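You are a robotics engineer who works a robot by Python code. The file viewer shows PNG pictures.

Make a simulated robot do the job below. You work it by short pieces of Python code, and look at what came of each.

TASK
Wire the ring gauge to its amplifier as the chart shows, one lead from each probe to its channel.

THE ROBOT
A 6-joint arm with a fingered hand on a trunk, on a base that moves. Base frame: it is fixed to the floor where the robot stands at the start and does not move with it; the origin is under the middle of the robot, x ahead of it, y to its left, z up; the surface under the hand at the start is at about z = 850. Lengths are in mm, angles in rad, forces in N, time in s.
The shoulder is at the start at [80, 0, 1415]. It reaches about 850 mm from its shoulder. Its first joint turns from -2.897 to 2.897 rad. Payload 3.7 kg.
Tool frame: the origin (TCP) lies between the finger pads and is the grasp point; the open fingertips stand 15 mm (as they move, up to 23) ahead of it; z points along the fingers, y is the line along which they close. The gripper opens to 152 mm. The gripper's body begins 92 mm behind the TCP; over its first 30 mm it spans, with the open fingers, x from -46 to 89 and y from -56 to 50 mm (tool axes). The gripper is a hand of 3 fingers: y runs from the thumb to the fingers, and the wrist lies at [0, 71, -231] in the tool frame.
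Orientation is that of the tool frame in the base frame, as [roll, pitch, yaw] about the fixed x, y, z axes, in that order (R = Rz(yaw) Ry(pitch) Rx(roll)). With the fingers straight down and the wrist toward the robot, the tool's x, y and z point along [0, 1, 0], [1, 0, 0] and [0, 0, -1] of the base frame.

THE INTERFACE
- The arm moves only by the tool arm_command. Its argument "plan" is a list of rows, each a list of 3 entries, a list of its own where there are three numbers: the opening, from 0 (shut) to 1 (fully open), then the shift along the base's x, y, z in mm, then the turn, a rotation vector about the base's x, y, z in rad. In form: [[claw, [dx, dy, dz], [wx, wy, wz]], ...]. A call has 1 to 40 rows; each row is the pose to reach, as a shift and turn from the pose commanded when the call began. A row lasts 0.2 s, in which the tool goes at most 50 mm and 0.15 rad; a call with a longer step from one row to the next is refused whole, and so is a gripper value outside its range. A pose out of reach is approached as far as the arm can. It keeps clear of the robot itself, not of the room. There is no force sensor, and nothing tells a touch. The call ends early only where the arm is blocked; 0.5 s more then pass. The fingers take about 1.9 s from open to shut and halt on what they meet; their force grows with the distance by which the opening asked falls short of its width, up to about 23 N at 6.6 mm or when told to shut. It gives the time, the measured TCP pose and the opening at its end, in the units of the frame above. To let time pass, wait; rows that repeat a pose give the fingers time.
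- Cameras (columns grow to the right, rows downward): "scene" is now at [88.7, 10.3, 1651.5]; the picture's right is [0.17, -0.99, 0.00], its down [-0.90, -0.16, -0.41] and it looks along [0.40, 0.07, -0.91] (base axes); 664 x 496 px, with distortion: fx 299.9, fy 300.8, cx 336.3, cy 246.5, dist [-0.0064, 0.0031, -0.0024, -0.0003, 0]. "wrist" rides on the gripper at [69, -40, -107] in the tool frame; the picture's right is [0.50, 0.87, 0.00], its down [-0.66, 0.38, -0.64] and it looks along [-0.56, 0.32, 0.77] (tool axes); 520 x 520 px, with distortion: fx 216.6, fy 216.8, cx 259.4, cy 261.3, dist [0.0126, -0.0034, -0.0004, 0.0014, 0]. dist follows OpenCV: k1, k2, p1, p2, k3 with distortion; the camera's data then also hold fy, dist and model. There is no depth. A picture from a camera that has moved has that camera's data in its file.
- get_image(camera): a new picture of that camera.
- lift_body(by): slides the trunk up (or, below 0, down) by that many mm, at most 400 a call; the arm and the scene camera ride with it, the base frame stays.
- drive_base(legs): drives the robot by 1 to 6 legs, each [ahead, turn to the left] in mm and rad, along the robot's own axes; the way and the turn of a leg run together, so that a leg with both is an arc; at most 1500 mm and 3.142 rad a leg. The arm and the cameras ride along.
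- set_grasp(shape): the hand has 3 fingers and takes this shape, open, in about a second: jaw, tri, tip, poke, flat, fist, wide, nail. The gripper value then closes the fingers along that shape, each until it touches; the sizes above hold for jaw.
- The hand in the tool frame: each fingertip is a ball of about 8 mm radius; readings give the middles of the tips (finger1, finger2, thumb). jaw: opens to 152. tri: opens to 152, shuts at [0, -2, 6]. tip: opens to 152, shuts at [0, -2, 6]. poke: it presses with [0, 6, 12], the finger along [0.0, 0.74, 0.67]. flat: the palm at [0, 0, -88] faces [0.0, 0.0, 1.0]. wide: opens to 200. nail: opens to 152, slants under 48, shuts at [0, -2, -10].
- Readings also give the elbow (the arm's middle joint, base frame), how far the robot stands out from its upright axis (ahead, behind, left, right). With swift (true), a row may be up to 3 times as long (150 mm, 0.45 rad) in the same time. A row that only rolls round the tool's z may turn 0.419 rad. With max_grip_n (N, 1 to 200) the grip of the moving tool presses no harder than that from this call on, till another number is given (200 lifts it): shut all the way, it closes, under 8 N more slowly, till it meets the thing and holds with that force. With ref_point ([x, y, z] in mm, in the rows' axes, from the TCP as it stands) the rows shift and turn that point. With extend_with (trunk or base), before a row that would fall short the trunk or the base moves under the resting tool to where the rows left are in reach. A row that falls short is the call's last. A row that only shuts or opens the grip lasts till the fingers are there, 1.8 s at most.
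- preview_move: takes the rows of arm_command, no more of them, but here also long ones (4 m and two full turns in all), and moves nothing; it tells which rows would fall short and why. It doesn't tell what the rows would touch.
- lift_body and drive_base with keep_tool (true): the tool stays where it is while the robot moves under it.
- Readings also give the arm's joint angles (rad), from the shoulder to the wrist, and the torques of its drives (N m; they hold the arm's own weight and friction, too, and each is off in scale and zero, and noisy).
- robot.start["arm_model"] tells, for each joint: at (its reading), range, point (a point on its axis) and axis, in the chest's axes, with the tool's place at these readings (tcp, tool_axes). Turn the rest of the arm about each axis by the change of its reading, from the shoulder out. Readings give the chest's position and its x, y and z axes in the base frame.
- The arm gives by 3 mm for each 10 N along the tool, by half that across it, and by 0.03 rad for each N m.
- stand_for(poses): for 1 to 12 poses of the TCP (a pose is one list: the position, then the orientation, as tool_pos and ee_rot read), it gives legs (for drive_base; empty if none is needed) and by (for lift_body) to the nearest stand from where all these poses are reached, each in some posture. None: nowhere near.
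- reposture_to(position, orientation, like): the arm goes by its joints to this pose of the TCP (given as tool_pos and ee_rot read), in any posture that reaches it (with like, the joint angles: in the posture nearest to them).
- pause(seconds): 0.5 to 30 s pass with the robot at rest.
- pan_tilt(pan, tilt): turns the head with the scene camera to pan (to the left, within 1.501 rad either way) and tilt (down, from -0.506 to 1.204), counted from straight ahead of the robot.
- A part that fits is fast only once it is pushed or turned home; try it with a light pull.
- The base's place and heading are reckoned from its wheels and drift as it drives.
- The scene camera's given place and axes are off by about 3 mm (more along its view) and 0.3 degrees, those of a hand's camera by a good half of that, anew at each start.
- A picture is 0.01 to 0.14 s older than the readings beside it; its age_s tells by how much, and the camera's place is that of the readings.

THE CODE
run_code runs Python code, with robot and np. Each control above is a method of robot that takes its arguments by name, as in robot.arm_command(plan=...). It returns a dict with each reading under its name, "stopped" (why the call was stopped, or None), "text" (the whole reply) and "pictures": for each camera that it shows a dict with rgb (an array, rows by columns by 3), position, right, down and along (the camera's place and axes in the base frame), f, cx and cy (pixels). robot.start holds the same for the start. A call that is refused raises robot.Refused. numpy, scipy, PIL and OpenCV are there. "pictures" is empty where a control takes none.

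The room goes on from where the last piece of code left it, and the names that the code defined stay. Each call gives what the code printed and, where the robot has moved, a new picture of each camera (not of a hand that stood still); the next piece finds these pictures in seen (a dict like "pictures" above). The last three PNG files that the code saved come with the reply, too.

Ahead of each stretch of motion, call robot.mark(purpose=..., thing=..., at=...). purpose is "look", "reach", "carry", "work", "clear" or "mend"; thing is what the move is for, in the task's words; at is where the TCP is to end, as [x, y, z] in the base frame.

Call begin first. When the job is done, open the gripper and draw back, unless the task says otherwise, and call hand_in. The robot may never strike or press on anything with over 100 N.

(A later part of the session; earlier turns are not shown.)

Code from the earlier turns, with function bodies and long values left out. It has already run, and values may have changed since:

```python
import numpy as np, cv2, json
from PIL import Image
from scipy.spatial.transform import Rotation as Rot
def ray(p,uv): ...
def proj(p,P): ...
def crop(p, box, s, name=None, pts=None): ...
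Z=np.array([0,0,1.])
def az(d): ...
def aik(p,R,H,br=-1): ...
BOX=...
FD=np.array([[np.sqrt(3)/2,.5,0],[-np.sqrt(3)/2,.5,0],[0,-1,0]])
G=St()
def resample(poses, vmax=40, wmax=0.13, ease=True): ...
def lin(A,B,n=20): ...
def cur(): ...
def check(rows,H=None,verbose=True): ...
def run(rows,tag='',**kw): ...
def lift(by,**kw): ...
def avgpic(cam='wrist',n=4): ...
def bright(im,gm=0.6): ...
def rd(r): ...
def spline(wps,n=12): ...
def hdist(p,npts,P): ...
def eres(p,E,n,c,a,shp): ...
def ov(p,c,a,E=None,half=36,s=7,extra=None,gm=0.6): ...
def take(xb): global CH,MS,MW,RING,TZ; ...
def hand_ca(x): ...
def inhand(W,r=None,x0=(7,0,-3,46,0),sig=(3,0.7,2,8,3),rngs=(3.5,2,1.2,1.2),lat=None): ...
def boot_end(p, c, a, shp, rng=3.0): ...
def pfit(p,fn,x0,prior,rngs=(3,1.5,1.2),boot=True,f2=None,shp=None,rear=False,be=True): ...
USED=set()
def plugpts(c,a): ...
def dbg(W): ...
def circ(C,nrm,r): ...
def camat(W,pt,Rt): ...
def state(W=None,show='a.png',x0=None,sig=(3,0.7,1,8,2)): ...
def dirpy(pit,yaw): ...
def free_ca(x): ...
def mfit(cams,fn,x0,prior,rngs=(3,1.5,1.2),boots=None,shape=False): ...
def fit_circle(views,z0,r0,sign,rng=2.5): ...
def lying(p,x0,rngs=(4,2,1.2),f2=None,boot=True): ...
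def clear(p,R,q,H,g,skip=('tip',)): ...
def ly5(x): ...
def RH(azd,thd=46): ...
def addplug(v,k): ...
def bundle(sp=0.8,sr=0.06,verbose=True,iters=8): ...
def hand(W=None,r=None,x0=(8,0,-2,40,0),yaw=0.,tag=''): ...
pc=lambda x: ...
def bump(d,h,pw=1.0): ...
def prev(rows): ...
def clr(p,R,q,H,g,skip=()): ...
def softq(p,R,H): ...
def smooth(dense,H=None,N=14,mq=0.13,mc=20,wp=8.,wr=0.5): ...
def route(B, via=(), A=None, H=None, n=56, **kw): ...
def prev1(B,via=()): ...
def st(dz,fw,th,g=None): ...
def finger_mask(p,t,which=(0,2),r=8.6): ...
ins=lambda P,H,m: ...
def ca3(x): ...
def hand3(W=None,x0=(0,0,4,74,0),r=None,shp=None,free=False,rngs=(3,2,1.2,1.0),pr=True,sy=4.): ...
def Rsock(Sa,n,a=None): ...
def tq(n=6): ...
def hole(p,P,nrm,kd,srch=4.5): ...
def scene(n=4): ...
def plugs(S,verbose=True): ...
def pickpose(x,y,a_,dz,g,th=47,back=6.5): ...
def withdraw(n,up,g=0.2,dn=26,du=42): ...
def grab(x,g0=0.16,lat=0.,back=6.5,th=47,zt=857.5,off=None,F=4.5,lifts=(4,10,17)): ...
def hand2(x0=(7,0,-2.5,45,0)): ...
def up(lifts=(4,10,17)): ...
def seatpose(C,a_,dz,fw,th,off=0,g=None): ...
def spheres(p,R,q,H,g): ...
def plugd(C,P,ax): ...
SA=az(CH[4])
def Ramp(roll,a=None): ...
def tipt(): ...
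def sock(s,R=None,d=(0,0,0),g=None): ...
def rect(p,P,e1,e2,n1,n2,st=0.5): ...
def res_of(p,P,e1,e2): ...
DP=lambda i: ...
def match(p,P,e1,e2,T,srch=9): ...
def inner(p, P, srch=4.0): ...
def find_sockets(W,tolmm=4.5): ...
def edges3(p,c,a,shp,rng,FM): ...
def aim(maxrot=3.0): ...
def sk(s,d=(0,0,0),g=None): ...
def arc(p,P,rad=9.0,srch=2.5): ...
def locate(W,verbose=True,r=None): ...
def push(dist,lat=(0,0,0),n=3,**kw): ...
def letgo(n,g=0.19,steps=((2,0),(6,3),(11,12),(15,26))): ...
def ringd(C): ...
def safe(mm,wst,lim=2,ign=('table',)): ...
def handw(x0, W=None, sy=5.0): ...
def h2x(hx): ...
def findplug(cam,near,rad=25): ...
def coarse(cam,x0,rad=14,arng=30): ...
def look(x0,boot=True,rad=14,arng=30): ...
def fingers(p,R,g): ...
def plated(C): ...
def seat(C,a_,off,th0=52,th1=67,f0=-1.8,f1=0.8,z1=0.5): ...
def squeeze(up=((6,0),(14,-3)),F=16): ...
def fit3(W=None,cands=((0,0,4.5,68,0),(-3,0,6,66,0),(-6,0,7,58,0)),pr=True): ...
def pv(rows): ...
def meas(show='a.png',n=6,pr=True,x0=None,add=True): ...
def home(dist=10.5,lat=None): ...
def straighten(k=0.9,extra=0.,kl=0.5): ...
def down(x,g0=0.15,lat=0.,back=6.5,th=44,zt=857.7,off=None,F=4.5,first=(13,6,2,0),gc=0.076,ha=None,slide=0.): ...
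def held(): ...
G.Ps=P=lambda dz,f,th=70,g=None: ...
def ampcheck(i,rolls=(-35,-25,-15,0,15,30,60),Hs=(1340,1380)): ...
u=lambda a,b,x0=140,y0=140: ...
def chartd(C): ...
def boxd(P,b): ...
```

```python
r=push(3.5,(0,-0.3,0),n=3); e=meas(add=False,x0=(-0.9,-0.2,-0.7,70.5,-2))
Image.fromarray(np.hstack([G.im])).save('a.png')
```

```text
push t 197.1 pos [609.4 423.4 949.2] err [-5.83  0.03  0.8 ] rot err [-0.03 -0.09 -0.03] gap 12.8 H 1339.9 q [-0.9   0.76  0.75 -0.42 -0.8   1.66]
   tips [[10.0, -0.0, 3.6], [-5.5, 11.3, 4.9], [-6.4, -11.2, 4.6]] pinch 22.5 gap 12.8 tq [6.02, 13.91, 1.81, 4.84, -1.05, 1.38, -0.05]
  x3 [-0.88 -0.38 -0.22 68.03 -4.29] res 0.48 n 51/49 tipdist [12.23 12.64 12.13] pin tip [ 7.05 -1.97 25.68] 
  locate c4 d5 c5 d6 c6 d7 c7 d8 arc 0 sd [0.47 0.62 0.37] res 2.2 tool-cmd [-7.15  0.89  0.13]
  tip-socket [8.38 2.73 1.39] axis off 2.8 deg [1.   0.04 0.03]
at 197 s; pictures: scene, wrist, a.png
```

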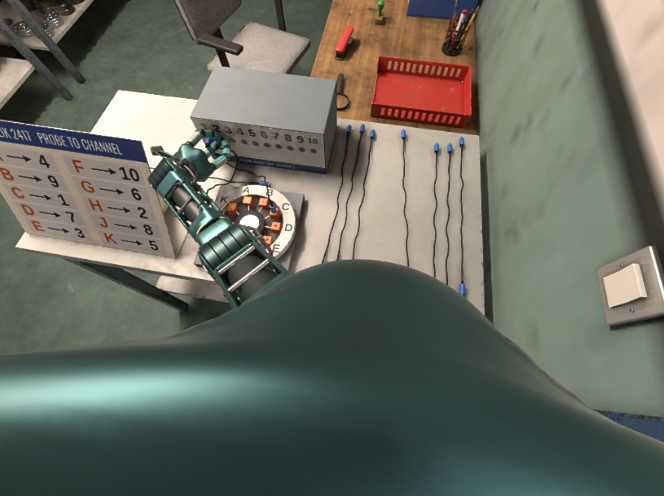

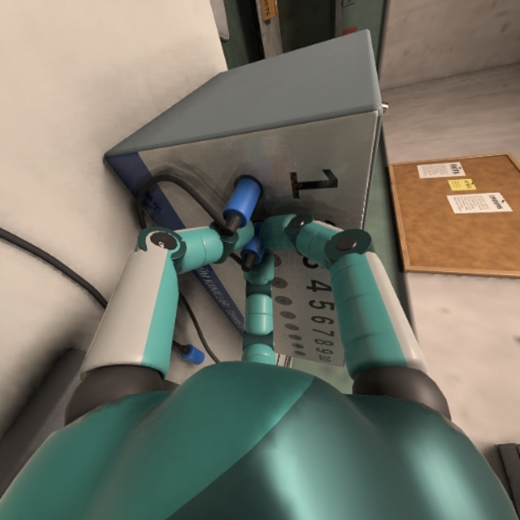

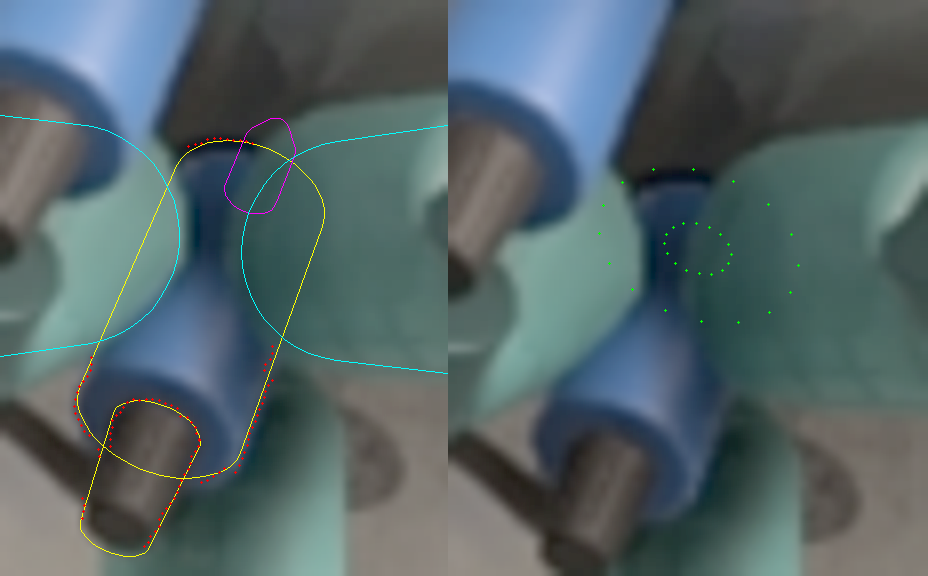

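```python
AMPB=np.array([0,1.3,0.9]); im0=bright(crop(G.W,(221,183,297,275),6),0.5)
r=push(-6.3,(0,0.6,0),n=2); e=meas(add=False,show=None,x0=(-0.9,-0.2,-0.2,70.5,-2)); print('give',-(G.pt-G.p-G.off)@G.Sa)
Image.fromarray(np.hstack([im0,bright(crop(G.W,(221,183,297,275),6),0.5)])).save('a.png')
USED.add(('c',1))
def letgo_amp(yaw=0.3,g=0.17,right=1.):
    p,R,_=cur(); Y=lambda t:Rot.from_rotvec([0,0,yaw*t]).as_matrix()@R
    return [(p-SA*1.5,R,0.12),(p-SA*5,R,g),(p-SA*15,Y(0.1),g),(p+[-25,-2*right,3],Y(0.3),g),(p+[-30,-8*right,20],Y(0.6),g),(p+[-30,-22*right,52],Y(1),g)]
w=letgo_amp(); d=[k for a_,b_ in zip([cur()]+w[:-1],w) for k in lin(a_,b_,4)]; mm,dq,wst=check(d)
```

```text
push t 198.0 pos [608.5 424.9 948.2] err [-0.43  0.95 -0.2 ] rot err [ 0.02 -0.12 -0.15] gap 12.9 H 1339.6 q [-0.91  0.75  0.78 -0.42 -0.81  1.66]
   tips [[10.0, -0.0, 3.6], [-5.5, 11.3, 4.9], [-6.4, -11.2, 4.6]] pinch 22.5 gap 12.9 tq [1.1, 12.75, 1.73, 3.49, -0.04, 0.56, 0.25]
  x3 [-0.7  -0.37  0.32 67.32 -4.89] res 0.44 n 50/50 tipdist [12.02 12.62 12.22] pin tip [ 7.68 -2.23 26.06] 
  locate c4 d5 c5 d6 c6 d7 c7 d8 arc 0 sd [0.45 0.61 0.37] res 2.2 tool-cmd [-1.59  0.19 -0.01]
  tip-socket [8.22 2.98 1.72] axis off 3.8 deg [1.   0.06 0.04]
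give -0.9653826046560516
rows 30 margin 0.27 max dq 0.06 q end [-0.82  0.49  1.48 -0.02 -1.16  1.1 ] {'amp': (2, 'knuck', 0), 'chart': (6, 'wrist', 8), 'ring': (48, 'palm', 17), 'c1': (1, 'knuck', 0), 'c0': (1, 'knuck', 0)}
at 198 s; pictures: scene, wrist, a.png
```

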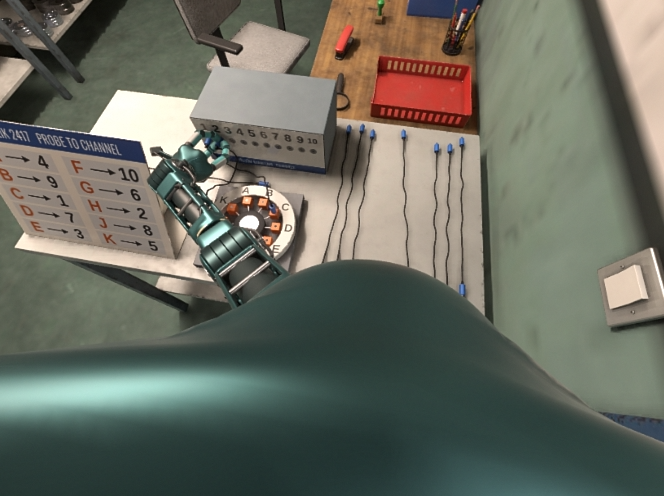

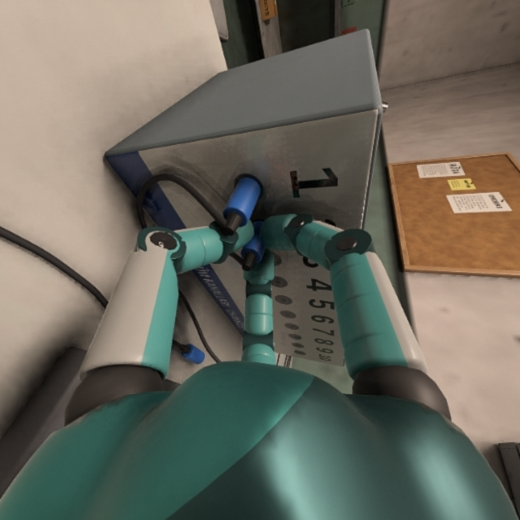

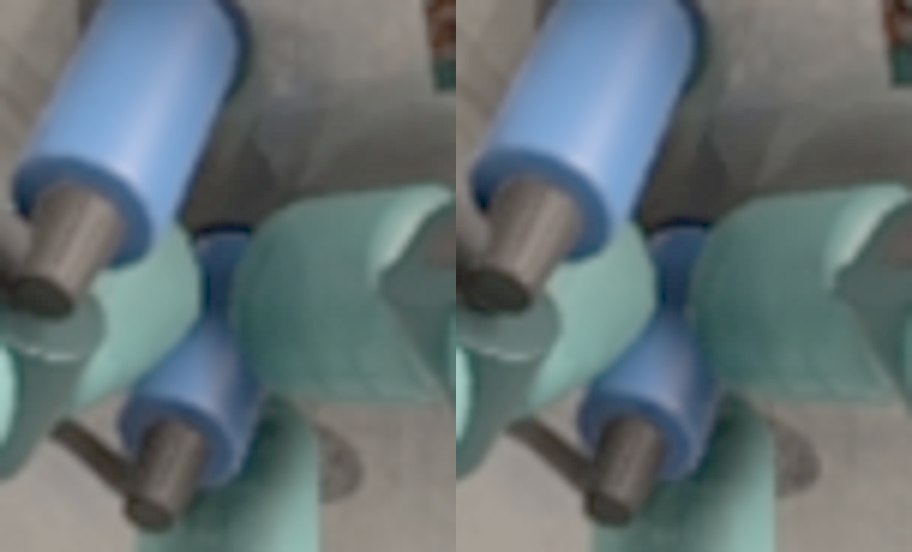

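```python
def Rdown(ax,tilt=0.,tdir=180.):
    # fingers down, tool x toward azimuth ax; the hand's body leans by tilt toward tdir
    X=az(ax); R=np.array([X,np.cross(-Z,X),-Z]).T; return Rot.from_rotvec(np.cross(Z,az(tdir))*np.radians(tilt)).as_matrix()@R
for nm,ax in (('thumb->amp',-90),('f1->amp',30),('f2->amp',150)):
  for tilt,td in ((0,180),(10,-90),(20,-90),(10,180)):
    R=Rdown(ax,tilt,td); s=''
    for P_ in ((561,304,877),(565,200,877),(560,110,877)):
        for H in (1340,1398):
            q,m=aik(np.array(P_,float),R,H); s+=' %.2f'%m
        s+=' q7 %s |'%(None if q is None else round(q[5],1))
    p=np.array([561,304,877.]); q,m=aik(p,R,1340); cl=clear(p,R,q,1340,0.0)
    print(nm,tilt,td,s,{k:v for k,v in cl.items() if v[0]<15 and k!='table'})
```

```text
thumb->amp 0 180  0.51 0.25 q7 -2.3 | 0.31 0.38 q7 -2.6 | 0.11 0.15 q7 -2.8 | {'amp': (4, 'cam'), 'plate': (4, 'knuck'), 'ring': (5, 'fing')}
thumb->amp 10 -90  0.53 0.42 q7 -2.4 | 0.30 0.32 q7 -2.7 | 0.09 0.09 q7 -2.9 | {'amp': (4, 'cam'), 'plate': (2, 'knuck'), 'ring': (3, 'fing')}
thumb->amp 20 -90  0.50 0.53 q7 -2.5 | 0.27 0.25 q7 -2.8 | 0.06 0.01 q7 -3.0 | {'amp': (4, 'cam'), 'plate': (-1, 'knuck'), 'ring': (3, 'fing')}
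thumb->amp 10 180  0.63 0.43 q7 -2.2 | 0.38 0.48 q7 -2.5 | 0.16 0.22 q7 -2.8 | {'plate': (3, 'knuck'), 'ring': (0, 'fing')}
f1->amp 0 180  -0.09 -0.33 q7 None | 0.25 -0.05 q7 None | 0.07 0.18 q7 1.1 | {'amp': (4, 'cam'), 'plate': (4, 'knuck'), 'ring': (5, 'fing')}
f1->amp 10 -90  -0.00 -0.26 q7 None | 0.24 -0.04 q7 None | 0.07 0.13 q7 1.0 | {'amp': (4, 'cam'), 'plate': (2, 'knuck'), 'ring': (3, 'fing')}
f1->amp 20 -90  0.07 -0.26 q7 None | 0.24 -0.10 q7 None | 0.07 -0.03 q7 None | {'amp': (4, 'cam'), 'plate': (-1, 'knuck'), 'ring': (3, 'fing')}
f1->amp 10 180  0.31 0.05 q7 1.2 | 0.25 0.36 q7 1.3 | 0.09 0.26 q7 1.2 | {'plate': (3, 'knuck'), 'ring': (0, 'fing')}
f2->amp 0 180  -0.67 -0.89 q7 None | -0.20 -0.44 q7 None | -0.06 -0.09 q7 None | {'amp': (8, 'fing'), 'plate': (4, 'knuck'), 'ring': (5, 'fing')}
f2->amp 10 -90  -0.43 -0.65 q7 None | -0.01 -0.25 q7 None | -0.08 0.10 q7 -0.8 | {'amp': (8, 'fing'), 'plate': (2, 'knuck'), 'ring': (3, 'fing')}
f2->amp 20 -90  -0.23 -0.46 q7 None | 0.06 -0.12 q7 None | -0.06 0.17 q7 -0.9 | {'amp': (8, 'fing'), 'plate': (-1, 'knuck'), 'ring': (3, 'fing')}
f2->amp 10 180  -0.35 -0.58 q7 None | 0.01 -0.10 q7 None | -0.09 0.11 q7 -0.7 | {'plate': (3, 'knuck'), 'ring': (0, 'fing')}
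at 198 s; pictures: none, as the robot has not moved
```

```python
RD=Rdown(30,6,180); B=(np.array([563,205,945.]),RD,0.05)
d=route(B,via=[(572,330,1035),(566,235,1025)],A=w[-1],mc=14); rows=resample(d,vmax=40,wmax=0.14); mm,dq,wst=check(rows); safe(mm,wst,lim=8); assert pv(w+rows)
robot.mark(purpose='clear',thing='plug in channel 2',at=w[-1][0].tolist()); r=run(w,'let go')
robot.mark(purpose='reach',thing='plug of the lead lying in the gap behind the gauge',at=[561,304,877]); r=run(rows,'gap'); rd(r)
S=scene(6); W=avgpic(); G.W=W; pt,Rt=locate(W); G.cam=camat(W,pt,Rt)
Image.fromarray(np.hstack([bright(crop(S,(180,120,340,280),5),0.9),cv2.resize(bright(W['rgb'],0.7),(800,800),interpolation=cv2.INTER_CUBIC)])).save('a.png')
```

```text
rows 12 margin 0.07 max dq 0.17 q end [-0.28  0.75  1.2   0.7  -1.94  1.56] {'amp': (10, 'fing', 11), 'chart': (14, 'cam', 0), 'ring': (55, 'knuck', 11), 'c1': (37, 'knuck', 0), 'c0': (50, 'knuck', 0)}
every row is in reach
let go t 199.7 pos [577.  400.4 999. ] err [-1.93 -1.55 -1.4 ] rot err [-0.03  0.13  0.26] gap 27.8 H 1340.0 q [-0.81  0.48  1.48 -0.02 -1.16  1.09]
gap t 202.6 pos [561.6 203.4 944.4] err [-1.4 -1.6 -0.6] rot err [-0.01  0.24  0.24] gap 7.0 H 1340.8 q [-0.28  0.74  1.2   0.7  -1.95  1.56]
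   tips [[11.1, -0.3, 5.9], [-6.2, 10.4, 5.7], [-6.5, -10.1, 6.5]] pinch 20.5 gap 7.0 tq [0.62, 12.81, 1.89, 3.73, 0.85, 0.24, 0.15]
  locate p0 p1 p4 d7 c7 d8 c8 arc 0 sd [0.19 0.19 0.12] res 1.0 tool-cmd [-2.38 -1.21 -1.12]
at 203 s; pictures: scene, wrist, a.png
```

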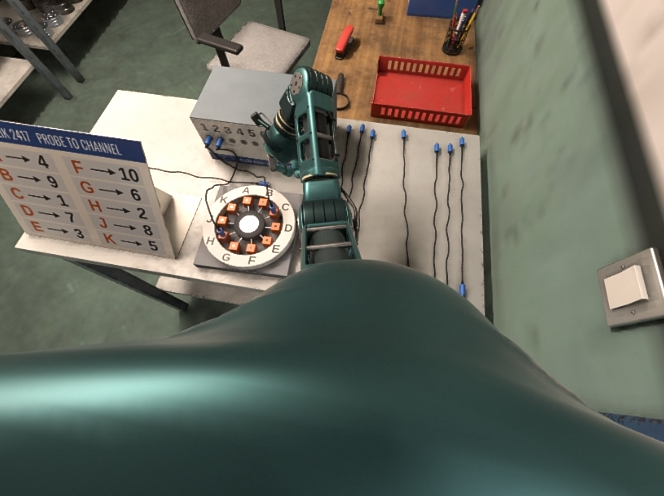

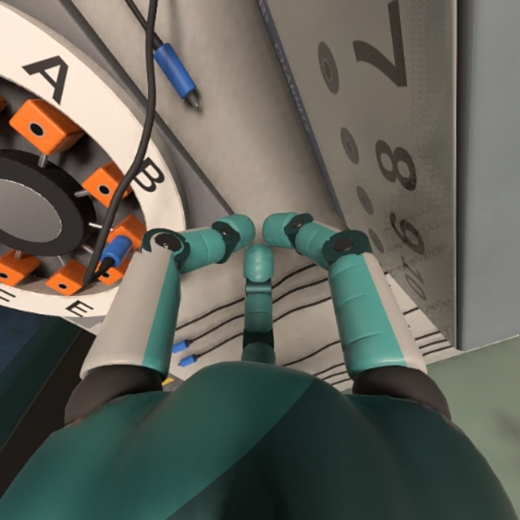

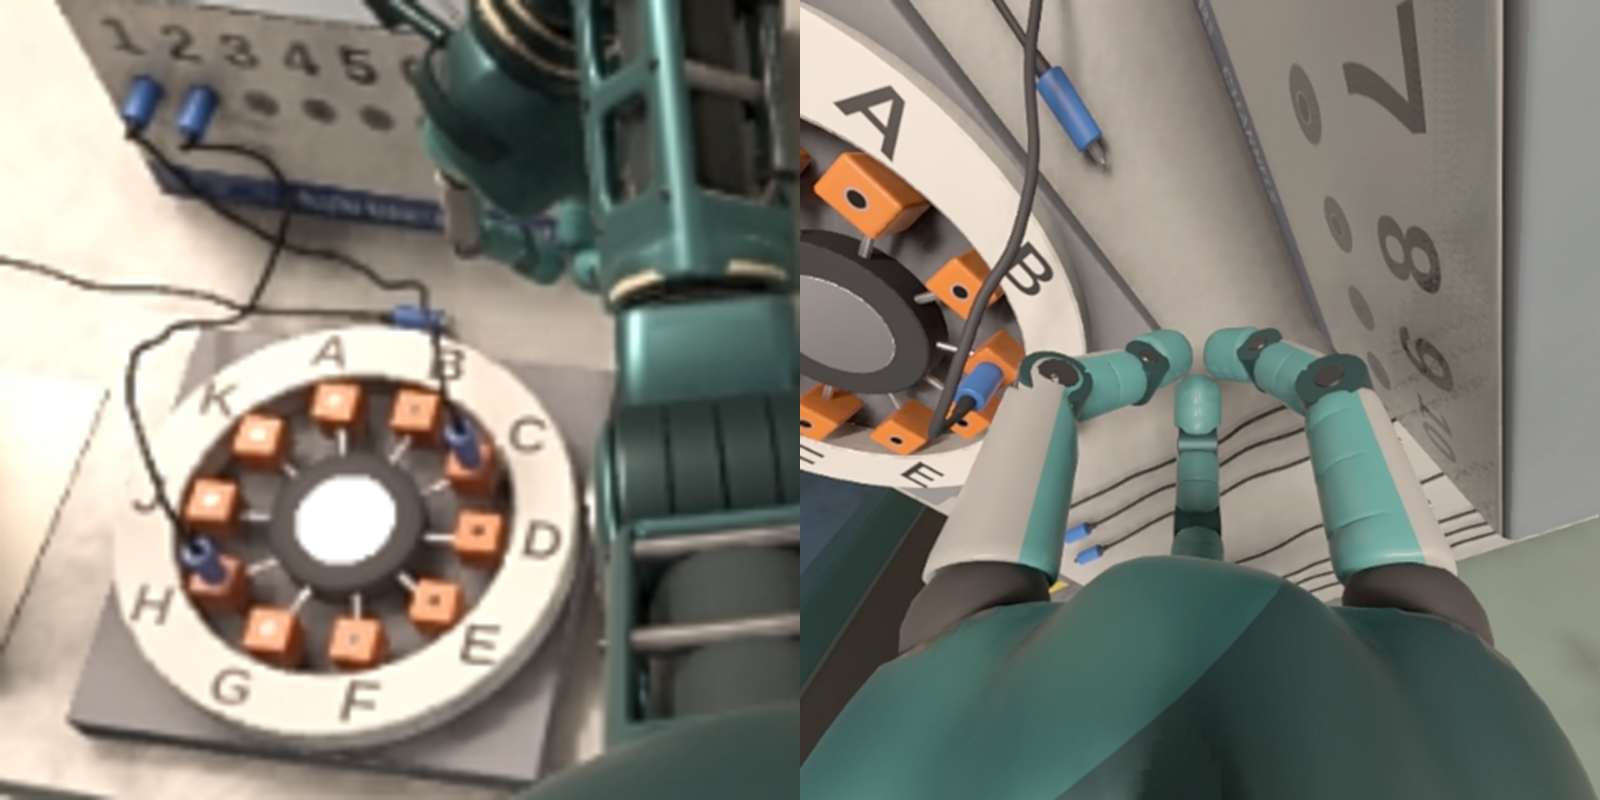

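```python
def cordtri(cam,uvs,S,poly,zr=(852,1060)):
    poly=np.array(poly,float); Sl=np.vstack([np.linspace(poly[i],poly[i+1],25) for i in range(len(poly)-1)]); out=[]
    for uv in uvs:
        o,d=ray(cam,uv); ts=np.arange(40,420,1.); P=o+np.outer(ts,d); P=P[(P[:,2]>zr[0])&(P[:,2]<zr[1])]; U=proj(S,P); dd=np.linalg.norm(U[:,None]-Sl[None],axis=2).min(1); out.append(np.r_[P[dd.argmin()],dd.min()])
    return np.array(out)
poly=[(180+a/5-.5,120+b/5-.5) for a,b in ((455,425),(440,395),(437,340),(425,290),(385,283),(335,255),(285,243))]
print(cordtri(G.cam,[(97,255),(110,210),(128,178),(142,155),(152,110),(150,60),(153,10)],S,poly).round(0))
xc=coarse(G.cam,[562,304,-90],8,15); xy,e_,E_,im=lying(G.cam,xc,rngs=(2.5,1.5,1.2)); print(xy,e_,len(E_)); Image.fromarray(im).save('a.png')
```

```text
[[495. 255. 963.   0.]
 [514. 267. 955.   0.]
 [525. 273. 940.   0.]
 [534. 277. 928.   0.]
 [547. 291. 908.   0.]
 [558. 309. 893.   0.]
 [572. 326. 877.   0.]]
[561.76 304.06 -87.81] 0.21055404940342715 187
at 203 s; pictures: a.png
```

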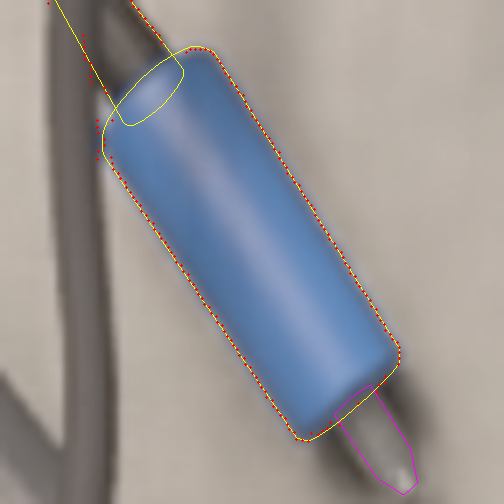

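```python
PZ=871.5; BOX['plate']=plated
for x_,y_ in ((545,120),(553,120),(560,120),(550,135)):
    s=''
    for a_ in (-90,-82,-74,-66):
        p,R,g=pickpose(x_,y_,a_,0,0.15,th=44); q,m=aik(p,R,1340); cl=clear(p,R,q,1340,g); C,r_=fingers(p,R,g)
        s+=' | az%d m %.2f amp %d plate %.0f ring %.0f p2 %d'%(a_,m,cl['amp'][0],(plated(C)-r_).min(),(ringd(C)-r_).min(),cl['p2'][0])
    print(x_,y_,s)
for tilt in (2,3,4,6):
    R=Rdown(30,tilt,180); s=''
    for P_ in ((561.8,304),(566,270),(566,200),(552,122)):
        p=np.array([P_[0],P_[1],868.])-R@(FD[0]*3+[0,0,6]); q,m=aik(p,R,1340); C,r_=fingers(p,R,0.055); s+=' | m %.2f plate %.1f ring %.1f amp %d'%(m,(plated(C)-r_).min(),(ringd(C)-r_).min(),clear(p,R,q,1340,0.055)['amp'][0])
    print(tilt,s)
```

```text
545 120  | az-90 m -0.01 amp -9 plate -1 ring 11 p2 40 | az-82 m 0.14 amp -1 plate 4 ring 10 p2 30 | az-74 m 0.30 amp 9 plate 9 ring 11 p2 21 | az-66 m 0.45 amp 20 plate 15 ring 15 p2 15
553 120  | az-90 m -0.01 amp -17 plate -1 ring 16 p2 48 | az-82 m 0.14 amp -9 plate 4 ring 15 p2 37 | az-74 m 0.30 amp 1 plate 9 ring 15 p2 28 | az-66 m 0.46 amp 12 plate 15 ring 18 p2 21
560 120  | az-90 m -0.02 amp -22 plate -1 ring 21 p2 54 | az-82 m 0.14 amp -16 plate 5 ring 19 p2 44 | az-74 m 0.30 amp -6 plate 9 ring 19 p2 34 | az-66 m 0.46 amp 5 plate 15 ring 22 p2 27
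550 135  | az-90 m -0.05 amp -14 plate -8 ring 5 p2 41 | az-82 m 0.11 amp -6 plate -6 ring 3 p2 30 | az-74 m 0.26 amp 4 plate -2 ring 3 p2 20 | az-66 m 0.42 amp 15 plate 4 ring 5 p2 11
2  | m -0.01 plate 2.9 ring 0.1 amp 11 | m 0.13 plate 5.1 ring 2.2 amp 6 | m 0.24 plate 3.2 ring 14.0 amp 6 | m 0.06 plate 22.2 ring 46.5 amp 20
3  | m 0.07 plate 2.5 ring -0.6 amp 13 | m 0.17 plate 4.7 ring 1.6 amp 9 | m 0.24 plate 2.9 ring 13.3 amp 9 | m 0.06 plate 22.1 ring 45.8 amp 23
4  | m 0.11 plate 2.2 ring -1.2 amp 14 | m 0.20 plate 4.3 ring 1.0 amp 9 | m 0.24 plate 2.5 ring 12.5 amp 9 | m 0.07 plate 21.9 ring 45.2 amp 25
6  | m 0.18 plate 1.5 ring -2.4 amp 15 | m 0.28 plate 3.6 ring -0.2 amp 11 | m 0.24 plate 1.9 ring 11.0 amp 11 | m 0.07 plate 21.6 ring 44.0 amp 28
at 203 s; pictures: none, as the robot has not moved
```

```python
off=np.array([-2.2,-1.0,-0.3]); gd=0.058
def dp(x_,y_,z,yaw=0.,tilt=3.):
    R=Rdown(30+yaw,tilt,180); return (np.array([x_,y_,z])-R@(FD[0]*3+[0,0,6])-off,R,gd)
d=spline([cur(),dp(567,228,896),dp(566,275,880),dp(562.8,301,877.5),dp(562,305.5,872),dp(562,305.5,866.3)]); rows=resample(d,vmax=22); mm,dq,wst=check(rows); safe(mm,wst,lim=-2.5)
r=run(rows,'on plug'); rd(r); W=avgpic(); Image.fromarray(bright(crop(W,(170,140,340,310),4),0.6)).save('a.png')
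```

```text
rows 8 margin -0.01 max dq 0.17 q end None {'amp': (5, 'fing', 2), 'table': (13, 'knuck', 7), 'plate': (4, 'knuck', 7), 'ring': (1, 'fing', 7), 'c1': (38, 'cam', 7)}
Traceback (most recent call last):
  File "code176", line 4, in <module>
    d=spline([cur(),dp(567,228,896),dp(566,275,880),dp(562.8,301,877.5),dp(562,305.5,872),dp(562,305.5,866.3)]); rows=resample(d,vmax=22); mm,dq,wst=check(rows); safe(mm,wst,lim=-2.5)
                                                                                                                                                                  ~~~~^^^^^^^^^^^^^^^^^
  File "code132", line 5, in safe
    if mm<0.02 or bad: raise RuntimeError(('unsafe',mm,bad))
                       ^^^^^^^^^^^^^^^^^^^^^^^^^^^^^^^^^^^^^
RuntimeError: ('unsafe', np.float64(-0.013914760018326432), {})
at 203 s; pictures: none, as the robot has not moved
```

```python
A0=(G.p-Z*18,G.R,G.g)
d=spline([A0,dp(566,232,894),dp(565.5,275,880),dp(562.8,301,877.5),dp(562,305.5,872),dp(562,305.5,866.3)]); rows=resample(d,vmax=22); mm,dq,wst=check(rows,H=G.H-18); safe(mm,wst,lim=-2.5)
drag=resample(spline([rows[-1],dp(564.5,280,866.6),dp(566,225,866.8,0,5),dp(563,165,866.8,8,8),dp(556,121,866.8,26,9)]),vmax=22); mm,dq,wst=check(drag,H=G.H-18); safe(mm,wst,lim=-2.5)
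r=lift(-18); r=run(rows,'on plug'); rd(r); W=avgpic(); Image.fromarray(bright(crop(W,(170,140,340,310),4),0.6)).save('a.png')
```

```text
rows 8 margin 0.10 max dq 0.12 q end [-0.45  0.98  0.5   0.67 -1.51  1.43] {'amp': (6, 'cam', 2), 'table': (13, 'knuck', 7), 'plate': (4, 'knuck', 7), 'ring': (1, 'fing', 7), 'c1': (38, 'cam', 7)}
rows 11 margin -0.13 max dq 0.13 q end [-0.16  0.68  1.15  0.52 -2.14  0.94] {'amp': (7, 'fing', 2), 'table': (11, 'knuck', 9), 'plate': (-3, 'knuck', 7), 'ring': (3, 'fing', 1), 'c1': (46, 'cam', 0), 'p2': (57, 'palm', 3)}
Traceback (most recent call last):
  File "code177", line 3, in <module>
    drag=resample(spline([rows[-1],dp(564.5,280,866.6),dp(566,225,866.8,0,5),dp(563,165,866.8,8,8),dp(556,121,866.8,26,9)]),vmax=22); mm,dq,wst=check(drag,H=G.H-18); safe(mm,wst,lim=-2.5)
                                                                                                                                                                      ~~~~^^^^^^^^^^^^^^^^^
  File "code132", line 5, in safe
    if mm<0.02 or bad: raise RuntimeError(('unsafe',mm,bad))
                       ^^^^^^^^^^^^^^^^^^^^^^^^^^^^^^^^^^^^^
RuntimeError: ('unsafe', np.float64(-0.1349543231968342), {'plate': (-3, 'knuck', 7)})
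at 203 s; pictures: none, as the robot has not moved
```

```python
def dp(x_,y_,z,yaw=0.,tilt=3.,td=180):
    R=Rdown(30+yaw,tilt,td); return (np.array([x_,y_,z])-R@(FD[0]*3+[0,0,6])-off,R,gd)
for H in (1323,1331):
  for yaw in (0,13,26):
    print(H,yaw,[(td,tl,round(float(aik(*dp(558,121,866.8,yaw,tl,td)[:2],H)[1]),2)) for tl in (10,18) for td in (0,45,90,135,180,-90)])
print([(H,tl,td,round(float(aik(*dp(562,305.5,866.3,0,tl,td)[:2],H)[1]),2)) for H in (1323,1331,1340.8) for tl,td in ((3,180),(4.5,180),(6,-120),(9,-110))])
```

```text
1323 0 [(0, 10, 0.1), (45, 10, 0.08), (90, 10, 0.04), (135, 10, 0.05), (180, 10, 0.07), (-90, 10, 0.04), (0, 18, -0.28), (45, 18, -0.11), (90, 18, 0.06), (135, 18, 0.08), (180, 18, 0.12), (-90, 18, 0.05)]
1323 13 [(0, 10, -0.08), (45, 10, 0.07), (90, 10, -0.03), (135, 10, -0.05), (180, 10, -0.04), (-90, 10, -0.05), (0, 18, -0.41), (45, 18, -0.26), (90, 18, 0.01), (135, 18, -0.03), (180, 18, 0.01), (-90, 18, -0.04)]
1323 26 [(0, 10, -0.2), (45, 10, -0.11), (90, 10, -0.07), (135, 10, -0.13), (180, 10, -0.13), (-90, 10, -0.11), (0, 18, -0.53), (45, 18, -0.39), (90, 18, -0.01), (135, 18, -0.11), (180, 18, -0.09), (-90, 18, -0.1)]
1331 0 [(0, 10, 0.07), (45, 10, 0.12), (90, 10, 0.07), (135, 10, 0.07), (180, 10, 0.09), (-90, 10, 0.06), (0, 18, -0.31), (45, 18, -0.14), (90, 18, 0.09), (135, 18, 0.1), (180, 18, 0.15), (-90, 18, 0.07)]
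1331 13 [(0, 10, -0.11), (45, 10, -0.01), (90, 10, -0.0), (135, 10, -0.02), (180, 10, -0.02), (-90, 10, -0.02), (0, 18, -0.44), (45, 18, -0.29), (90, 18, 0.04), (135, 18, -0.0), (180, 18, 0.03), (-90, 18, -0.02)]
1331 26 [(0, 10, -0.23), (45, 10, -0.14), (90, 10, -0.04), (135, 10, -0.1), (180, 10, -0.1), (-90, 10, -0.08), (0, 18, -0.56), (45, 18, -0.42), (90, 18, 0.04), (135, 18, -0.09), (180, 18, -0.06), (-90, 18, -0.07)]
[(1323, 3, 180, 0.1), (1323, 4.5, 180, 0.16), (1323, 6, -120, 0.16), (1323, 9, -110, 0.19), (1331, 3, 180, 0.07), (1331, 4.5, 180, 0.13), (1331, 6, -120, 0.13), (1331, 9, -110, 0.16), (1340.8, 3, 180, -0.01), (1340.8, 4.5, 180, 0.09), (1340.8, 6, -120, 0.09), (1340.8, 9, -110, 0.12)]
at 203 s; pictures: none, as the robot has not moved
```

```python
d=spline([cur(),dp(566,230,896,0,5),dp(565.5,275,880,0,4.5),dp(563,301,877.5,0,4.5),dp(562.3,305.5,872,0,4.5),dp(562.3,305.5,866.5,0,4.5)]); rows=resample(d,vmax=22); mm,dq,wst=check(rows); safe(mm,wst,lim=-2.5)
drag=resample(spline([rows[-1],dp(565,280,866.8,0,4.5),dp(567,225,866.8,0,4.5),dp(565,165,866.8,2,5),dp(553,132,866.8,6,8),dp(542,117,866.8,9,9)]),vmax=22); mm,dq,wst=check(drag); safe(mm,wst,lim=-2.5)
r=run(rows,'on plug'); rd(r); W=avgpic(); Image.fromarray(bright(crop(W,(170,140,340,310),4),0.6)).save('a.png')
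```

```text
rows 8 margin 0.09 max dq 0.11 q end [-0.46  0.97  0.46  0.67 -1.45  1.39] {'amp': (8, 'fing', 2), 'table': (13, 'knuck', 7), 'plate': (3, 'knuck', 7), 'ring': (0, 'fing', 7), 'c1': (39, 'cam', 7)}
rows 11 margin -0.00 max dq 0.12 q end [-0.13  0.56  1.28  0.63 -2.01  1.21] {'amp': (7, 'fing', 2), 'table': (12, 'knuck', 8), 'plate': (-1, 'knuck', 7), 'ring': (3, 'fing', 1), 'c1': (46, 'cam', 0), 'p2': (58, 'palm', 2)}
Traceback (most recent call last):
  File "code179", line 2, in <module>
    drag=resample(spline([rows[-1],dp(565,280,866.8,0,4.5),dp(567,225,866.8,0,4.5),dp(565,165,866.8,2,5),dp(553,132,866.8,6,8),dp(542,117,866.8,9,9)]),vmax=22); mm,dq,wst=check(drag); safe(mm,wst,lim=-2.5)
                                                                                                                                                                                        ~~~~^^^^^^^^^^^^^^^^^
  File "code132", line 5, in safe
    if mm<0.02 or bad: raise RuntimeError(('unsafe',mm,bad))
                       ^^^^^^^^^^^^^^^^^^^^^^^^^^^^^^^^^^^^^
RuntimeError: ('unsafe', np.float64(-0.0020761794560919533), {})
at 203 s; pictures: none, as the robot has not moved
```

```python
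drag=resample(spline([rows[-1],dp(565,280,866.8,0,4.5),dp(568,225,866.8,0,4.5),dp(568,165,866.8,0,5),dp(556,134,866.8,2,8),dp(543,118,866.8,4,10)]),vmax=22); mm,dq,wst=check(drag); safe(mm,wst,lim=-2.5)
r=run(rows,'on plug'); rd(r); W=avgpic(); Image.fromarray(bright(crop(W,(170,140,340,310),4),0.6)).save('a.png')
```

```text
rows 11 margin 0.05 max dq 0.13 q end [-0.13  0.53  1.33  0.65 -1.96  1.28] {'amp': (5, 'fing', 5), 'table': (12, 'knuck', 9), 'plate': (2, 'knuck', 7), 'ring': (3, 'fing', 0), 'c1': (46, 'cam', 0), 'p2': (59, 'palm', 2)}
on plug t 204.6 pos [559.1 306.9 873.4] err [-1.94  0.4   0.85] rot err [ 0.14 -0.05  0.24] gap 8.4 H 1340.7 q [-0.46  0.96  0.49  0.67 -1.46  1.4 ]
   tips [[12.5, 0.4, 6.9], [-5.5, 11.6, 6.4], [-6.0, -11.1, 6.0]] pinch 22.7 gap 8.4 tq [1.07, 13.12, 1.6, 3.31, 0.63, 0.16, 0.13]
at 205 s; pictures: scene, wrist, a.png
```

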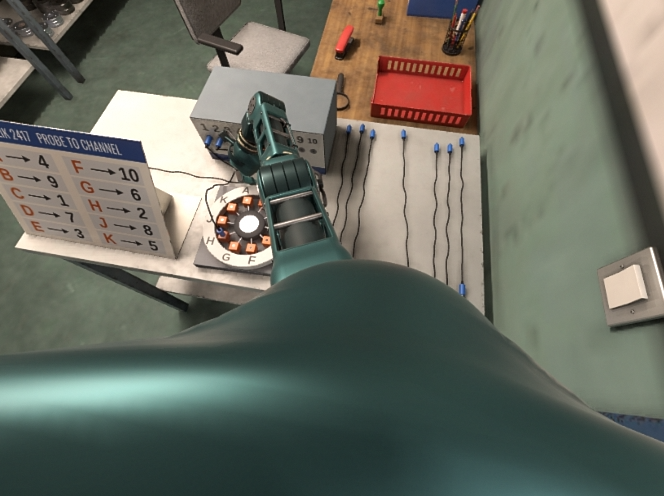

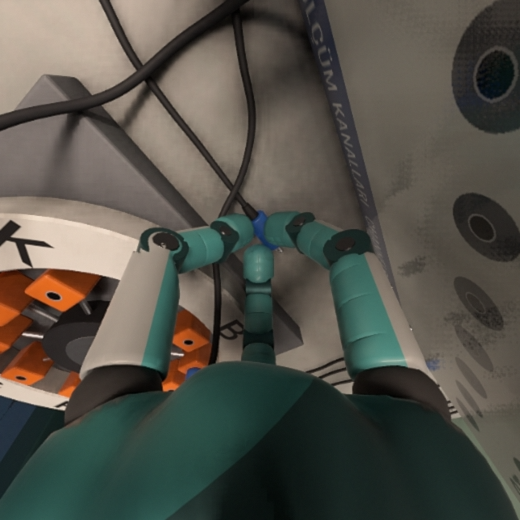

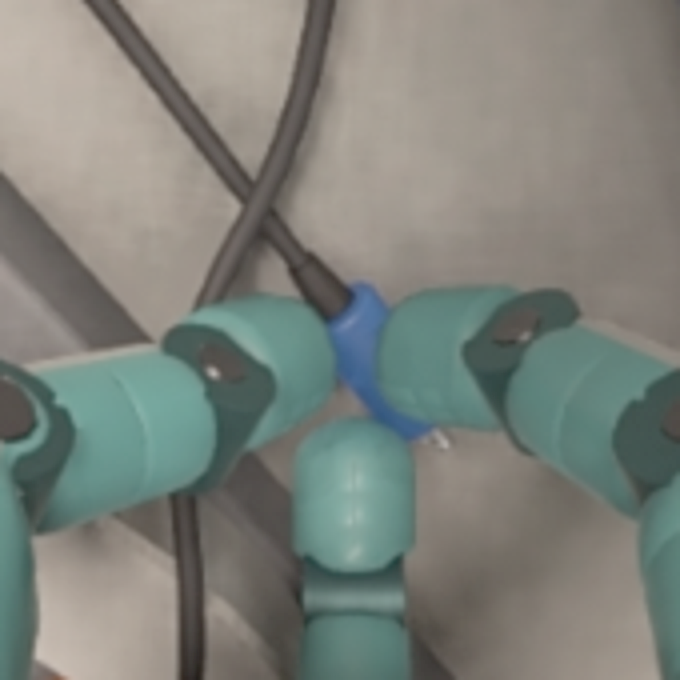

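```python
robot.mark(purpose='work',thing='slide the lead plug out of the gap behind the gauge',at=drag[-1][0].tolist())
dg=[(p-Z*1.5,R,g) for p,R,g in drag]
r=run([(G.p-Z*1.0+[0.7,-0.5,0],G.R,gd)]+dg[:4],'slide'); rd(r); W=avgpic(); Image.fromarray(bright(crop(W,(170,140,340,310),4),0.6)).save('a.png')
```

```text
slide t 206.1 pos [566.2 237.6 873.3] err [-0.4   2.11  1.95] rot err [ 0.54 -0.09  0.09] gap 7.5 H 1340.7 q [-0.33  0.8   0.81  0.67 -1.67  1.4 ]
   tips [[13.5, 0.4, 5.8], [-5.5, 11.6, 5.7], [-6.5, -11.1, 7.2]] pinch 22.8 gap 7.5 tq [2.67, 11.19, 2.44, 2.04, -0.5, 0.02, 0.32]
at 206 s; pictures: scene, wrist, a.png
```

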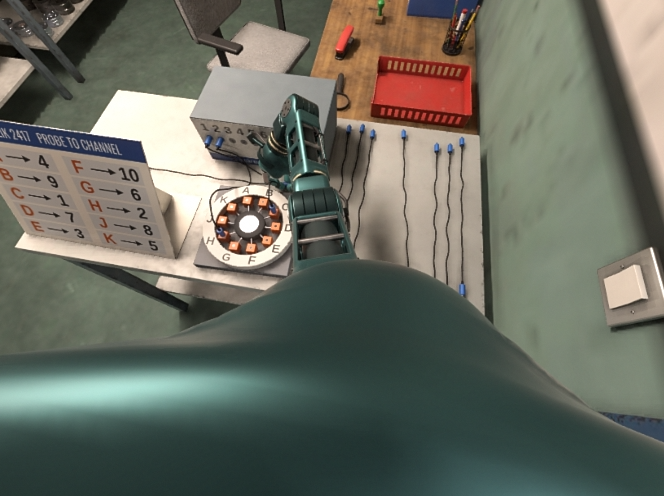

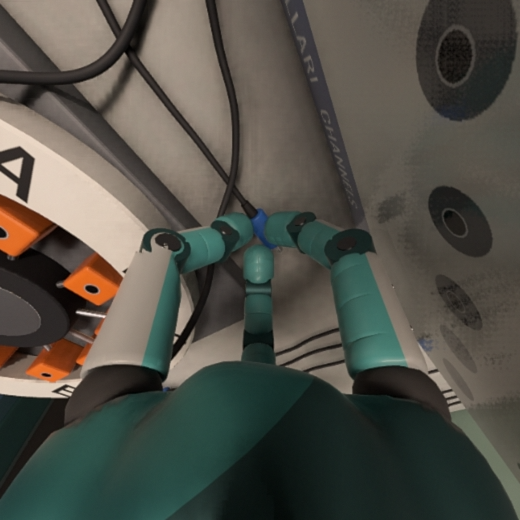

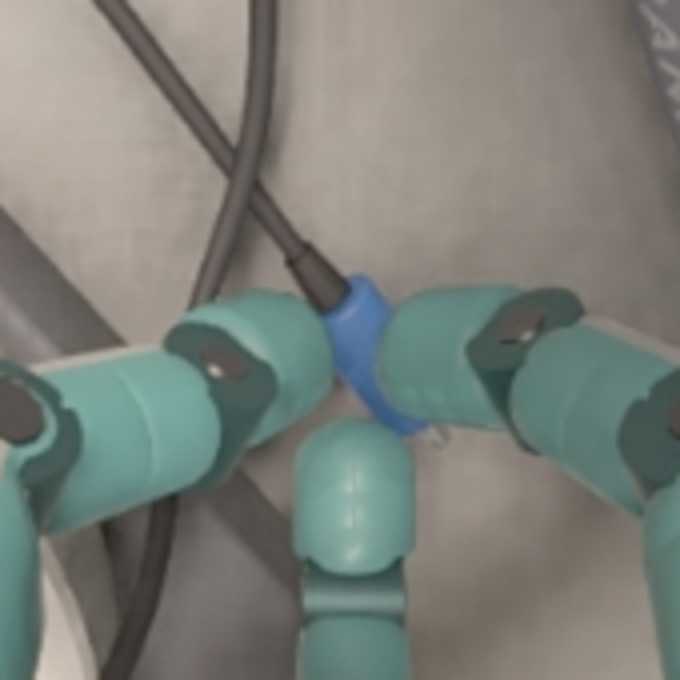

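```python
r=run(dg[4:7],'slide'); rd(r); W=avgpic(); S=scene(); Image.fromarray(np.hstack([bright(crop(W,(100,100,340,340),3),0.6),bright(crop(S,(190,120,334,264),5),0.9)])).save('a.png')
```

```text
slide t 207.2 pos [565.1 175.2 872.6] err [-1.6   0.79  1.28] rot err [ 0.14 -0.23  0.26] gap 10.5 H 1340.6 q [-0.22  0.72  0.98  0.67 -1.8   1.36]
   tips [[13.4, 0.9, 4.8], [-5.5, 11.6, 5.7], [-6.2, -10.7, 5.6]] pinch 22.3 gap 10.5 tq [1.81, 11.59, 2.15, 2.73, 0.03, 0.09, 0.26]
at 207 s; pictures: scene, wrist, a.png
```

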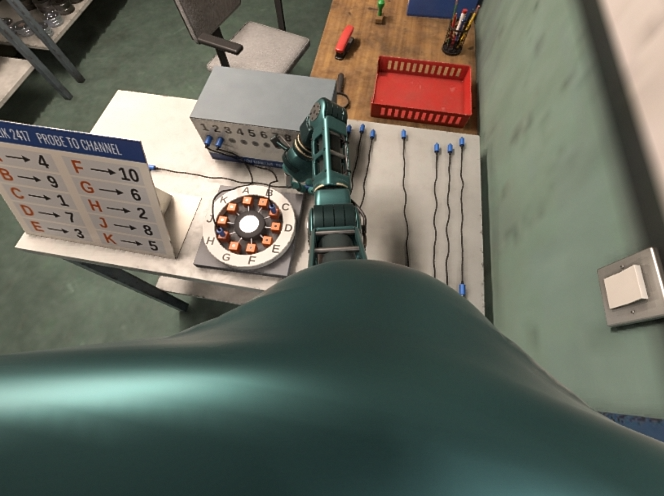

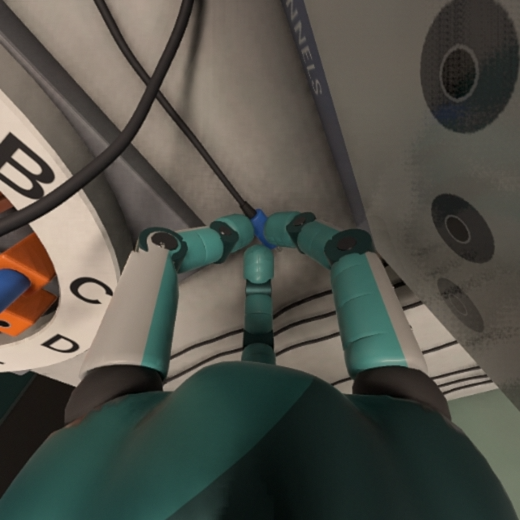

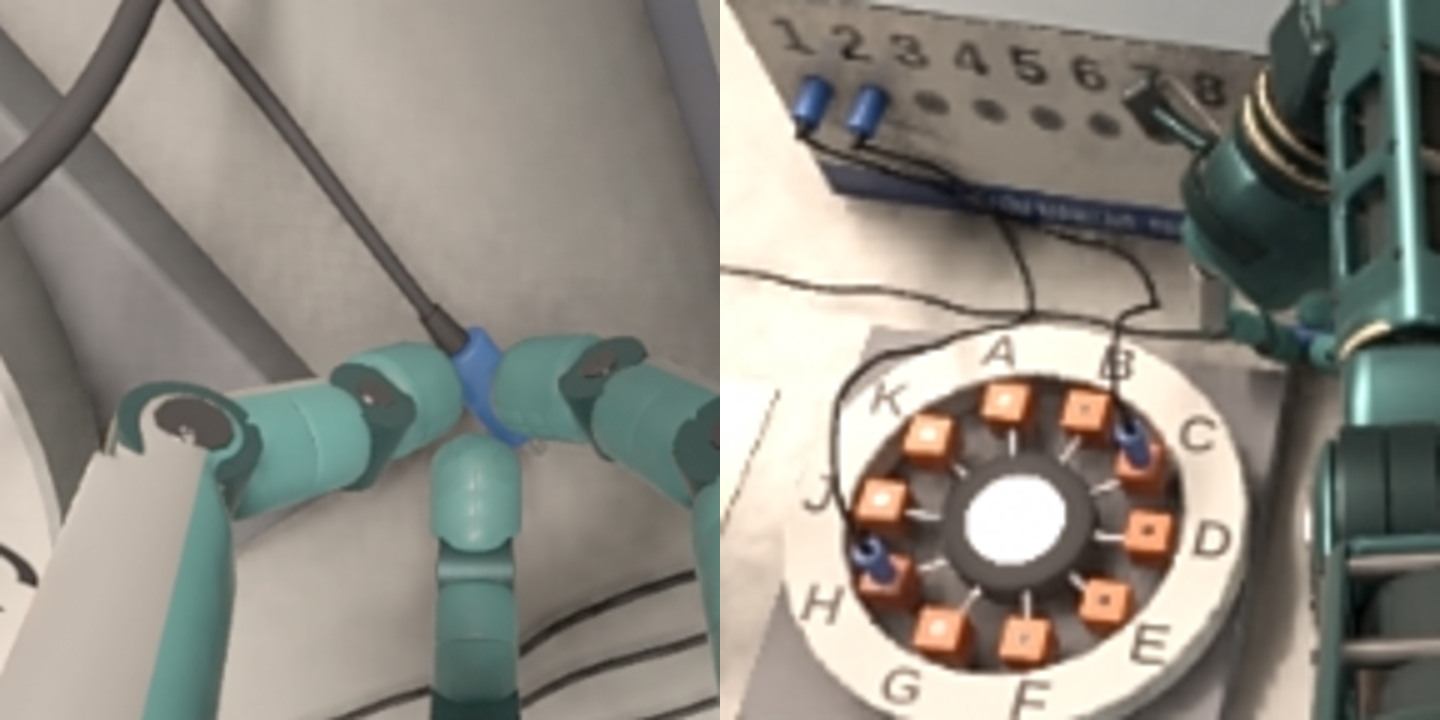

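```python
r=run(dg[7:],'slide'); rd(r)
A1=(G.p+[0,0,13],G.R,0.09); B=pickpose(541,118,-76,20,0.15,th=44)
d=route(B,via=[(545,122,900)],A=A1,mc=8,mq=0.08); rows=[(G.p+[0,0,5],G.R,G.g),A1]+resample(d,vmax=30,wmax=0.14); mm,dq,wst=check(rows); safe(mm,wst,lim=1)
robot.mark(purpose='reach',thing='plug of the lead for probe E',at=pickpose(541,118,-76,0,0.15,th=44)[0].tolist())
r=run(rows,'hover'); rd(r); x,im=look([543,118,-88]); Image.fromarray(im).save('a.png')
```

```text
slide t 208.4 pos [542.2 119.9 872.3] err [0.99 1.11 1.31] rot err [ 0.34 -0.43  0.2 ] gap 8.4 H 1340.6 q [-0.13  0.53  1.33  0.65 -1.96  1.27]
   tips [[14.3, -0.1, 5.7], [-6.2, 11.0, 6.0], [-6.2, -10.7, 5.6]] pinch 21.6 gap 8.4 tq [1.48, 9.46, 1.96, 2.01, 0.1, -0.32, 0.41]
rows 15 margin 0.02 max dq 0.14 q end [-0.58  0.44  1.39 -0.5  -1.35  2.7 ] {'amp': (8, 'cam', 9), 'table': (15, 'knuck', 0), 'plate': (19, 'fing', 8), 'ring': (24, 'fing', 14), 'p2': (28, 'palm', 14)}
Traceback (most recent call last):
  File "code183", line 3, in <module>
    d=route(B,via=[(545,122,900)],A=A1,mc=8,mq=0.08); rows=[(G.p+[0,0,5],G.R,G.g),A1]+resample(d,vmax=30,wmax=0.14); mm,dq,wst=check(rows); safe(mm,wst,lim=1)
                                                                                                                                            ~~~~^^^^^^^^^^^^^^
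  File "code132", line 5, in safe
    if mm<0.02 or bad: raise RuntimeError(('unsafe',mm,bad))
                       ^^^^^^^^^^^^^^^^^^^^^^^^^^^^^^^^^^^^^
RuntimeError: ('unsafe', np.float64(0.016145709735953417), {})
at 208 s; pictures: scene, wrist
```

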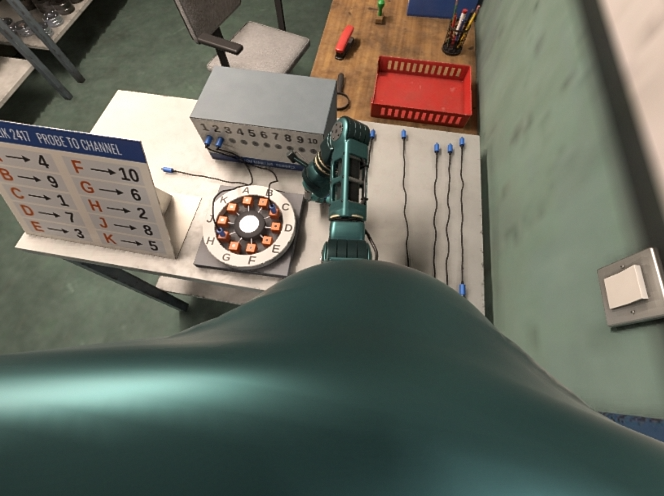

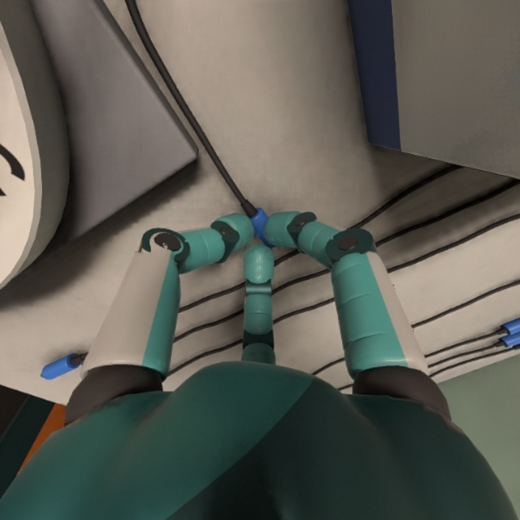

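```python
assert pv(rows)
robot.mark(purpose='reach',thing='plug of the lead for probe E',at=pickpose(541,118,-76,0,0.15,th=44)[0].tolist())
r=run(rows,'hover'); rd(r); x,im=look([543,118,-88]); Image.fromarray(im).save('a.png')
```

```text
every row is in reach
hover t 211.8 pos [539.4 122.6 886.2] err [-0.45 -0.02 -1.74] rot err [-0.19 -0.04 -0.03] gap 21.7 H 1340.6 q [-0.58  0.43  1.39 -0.5  -1.35  2.71]
   tips [[20.1, 0.0, 6.0], [-9.4, 17.0, 6.2], [-9.5, -17.1, 5.8]] pinch 34.1 gap 21.7 tq [0.41, 10.79, 2.65, 3.92, -0.57, 0.68, 0.07]
  coarse [547.54 122.   -78.25] lying [547.58 121.32 -80.12] res 0.28 n 26 implied-cmd [-1.75 -0.57 -1.18]
at 212 s; pictures: scene, wrist, a.png
```

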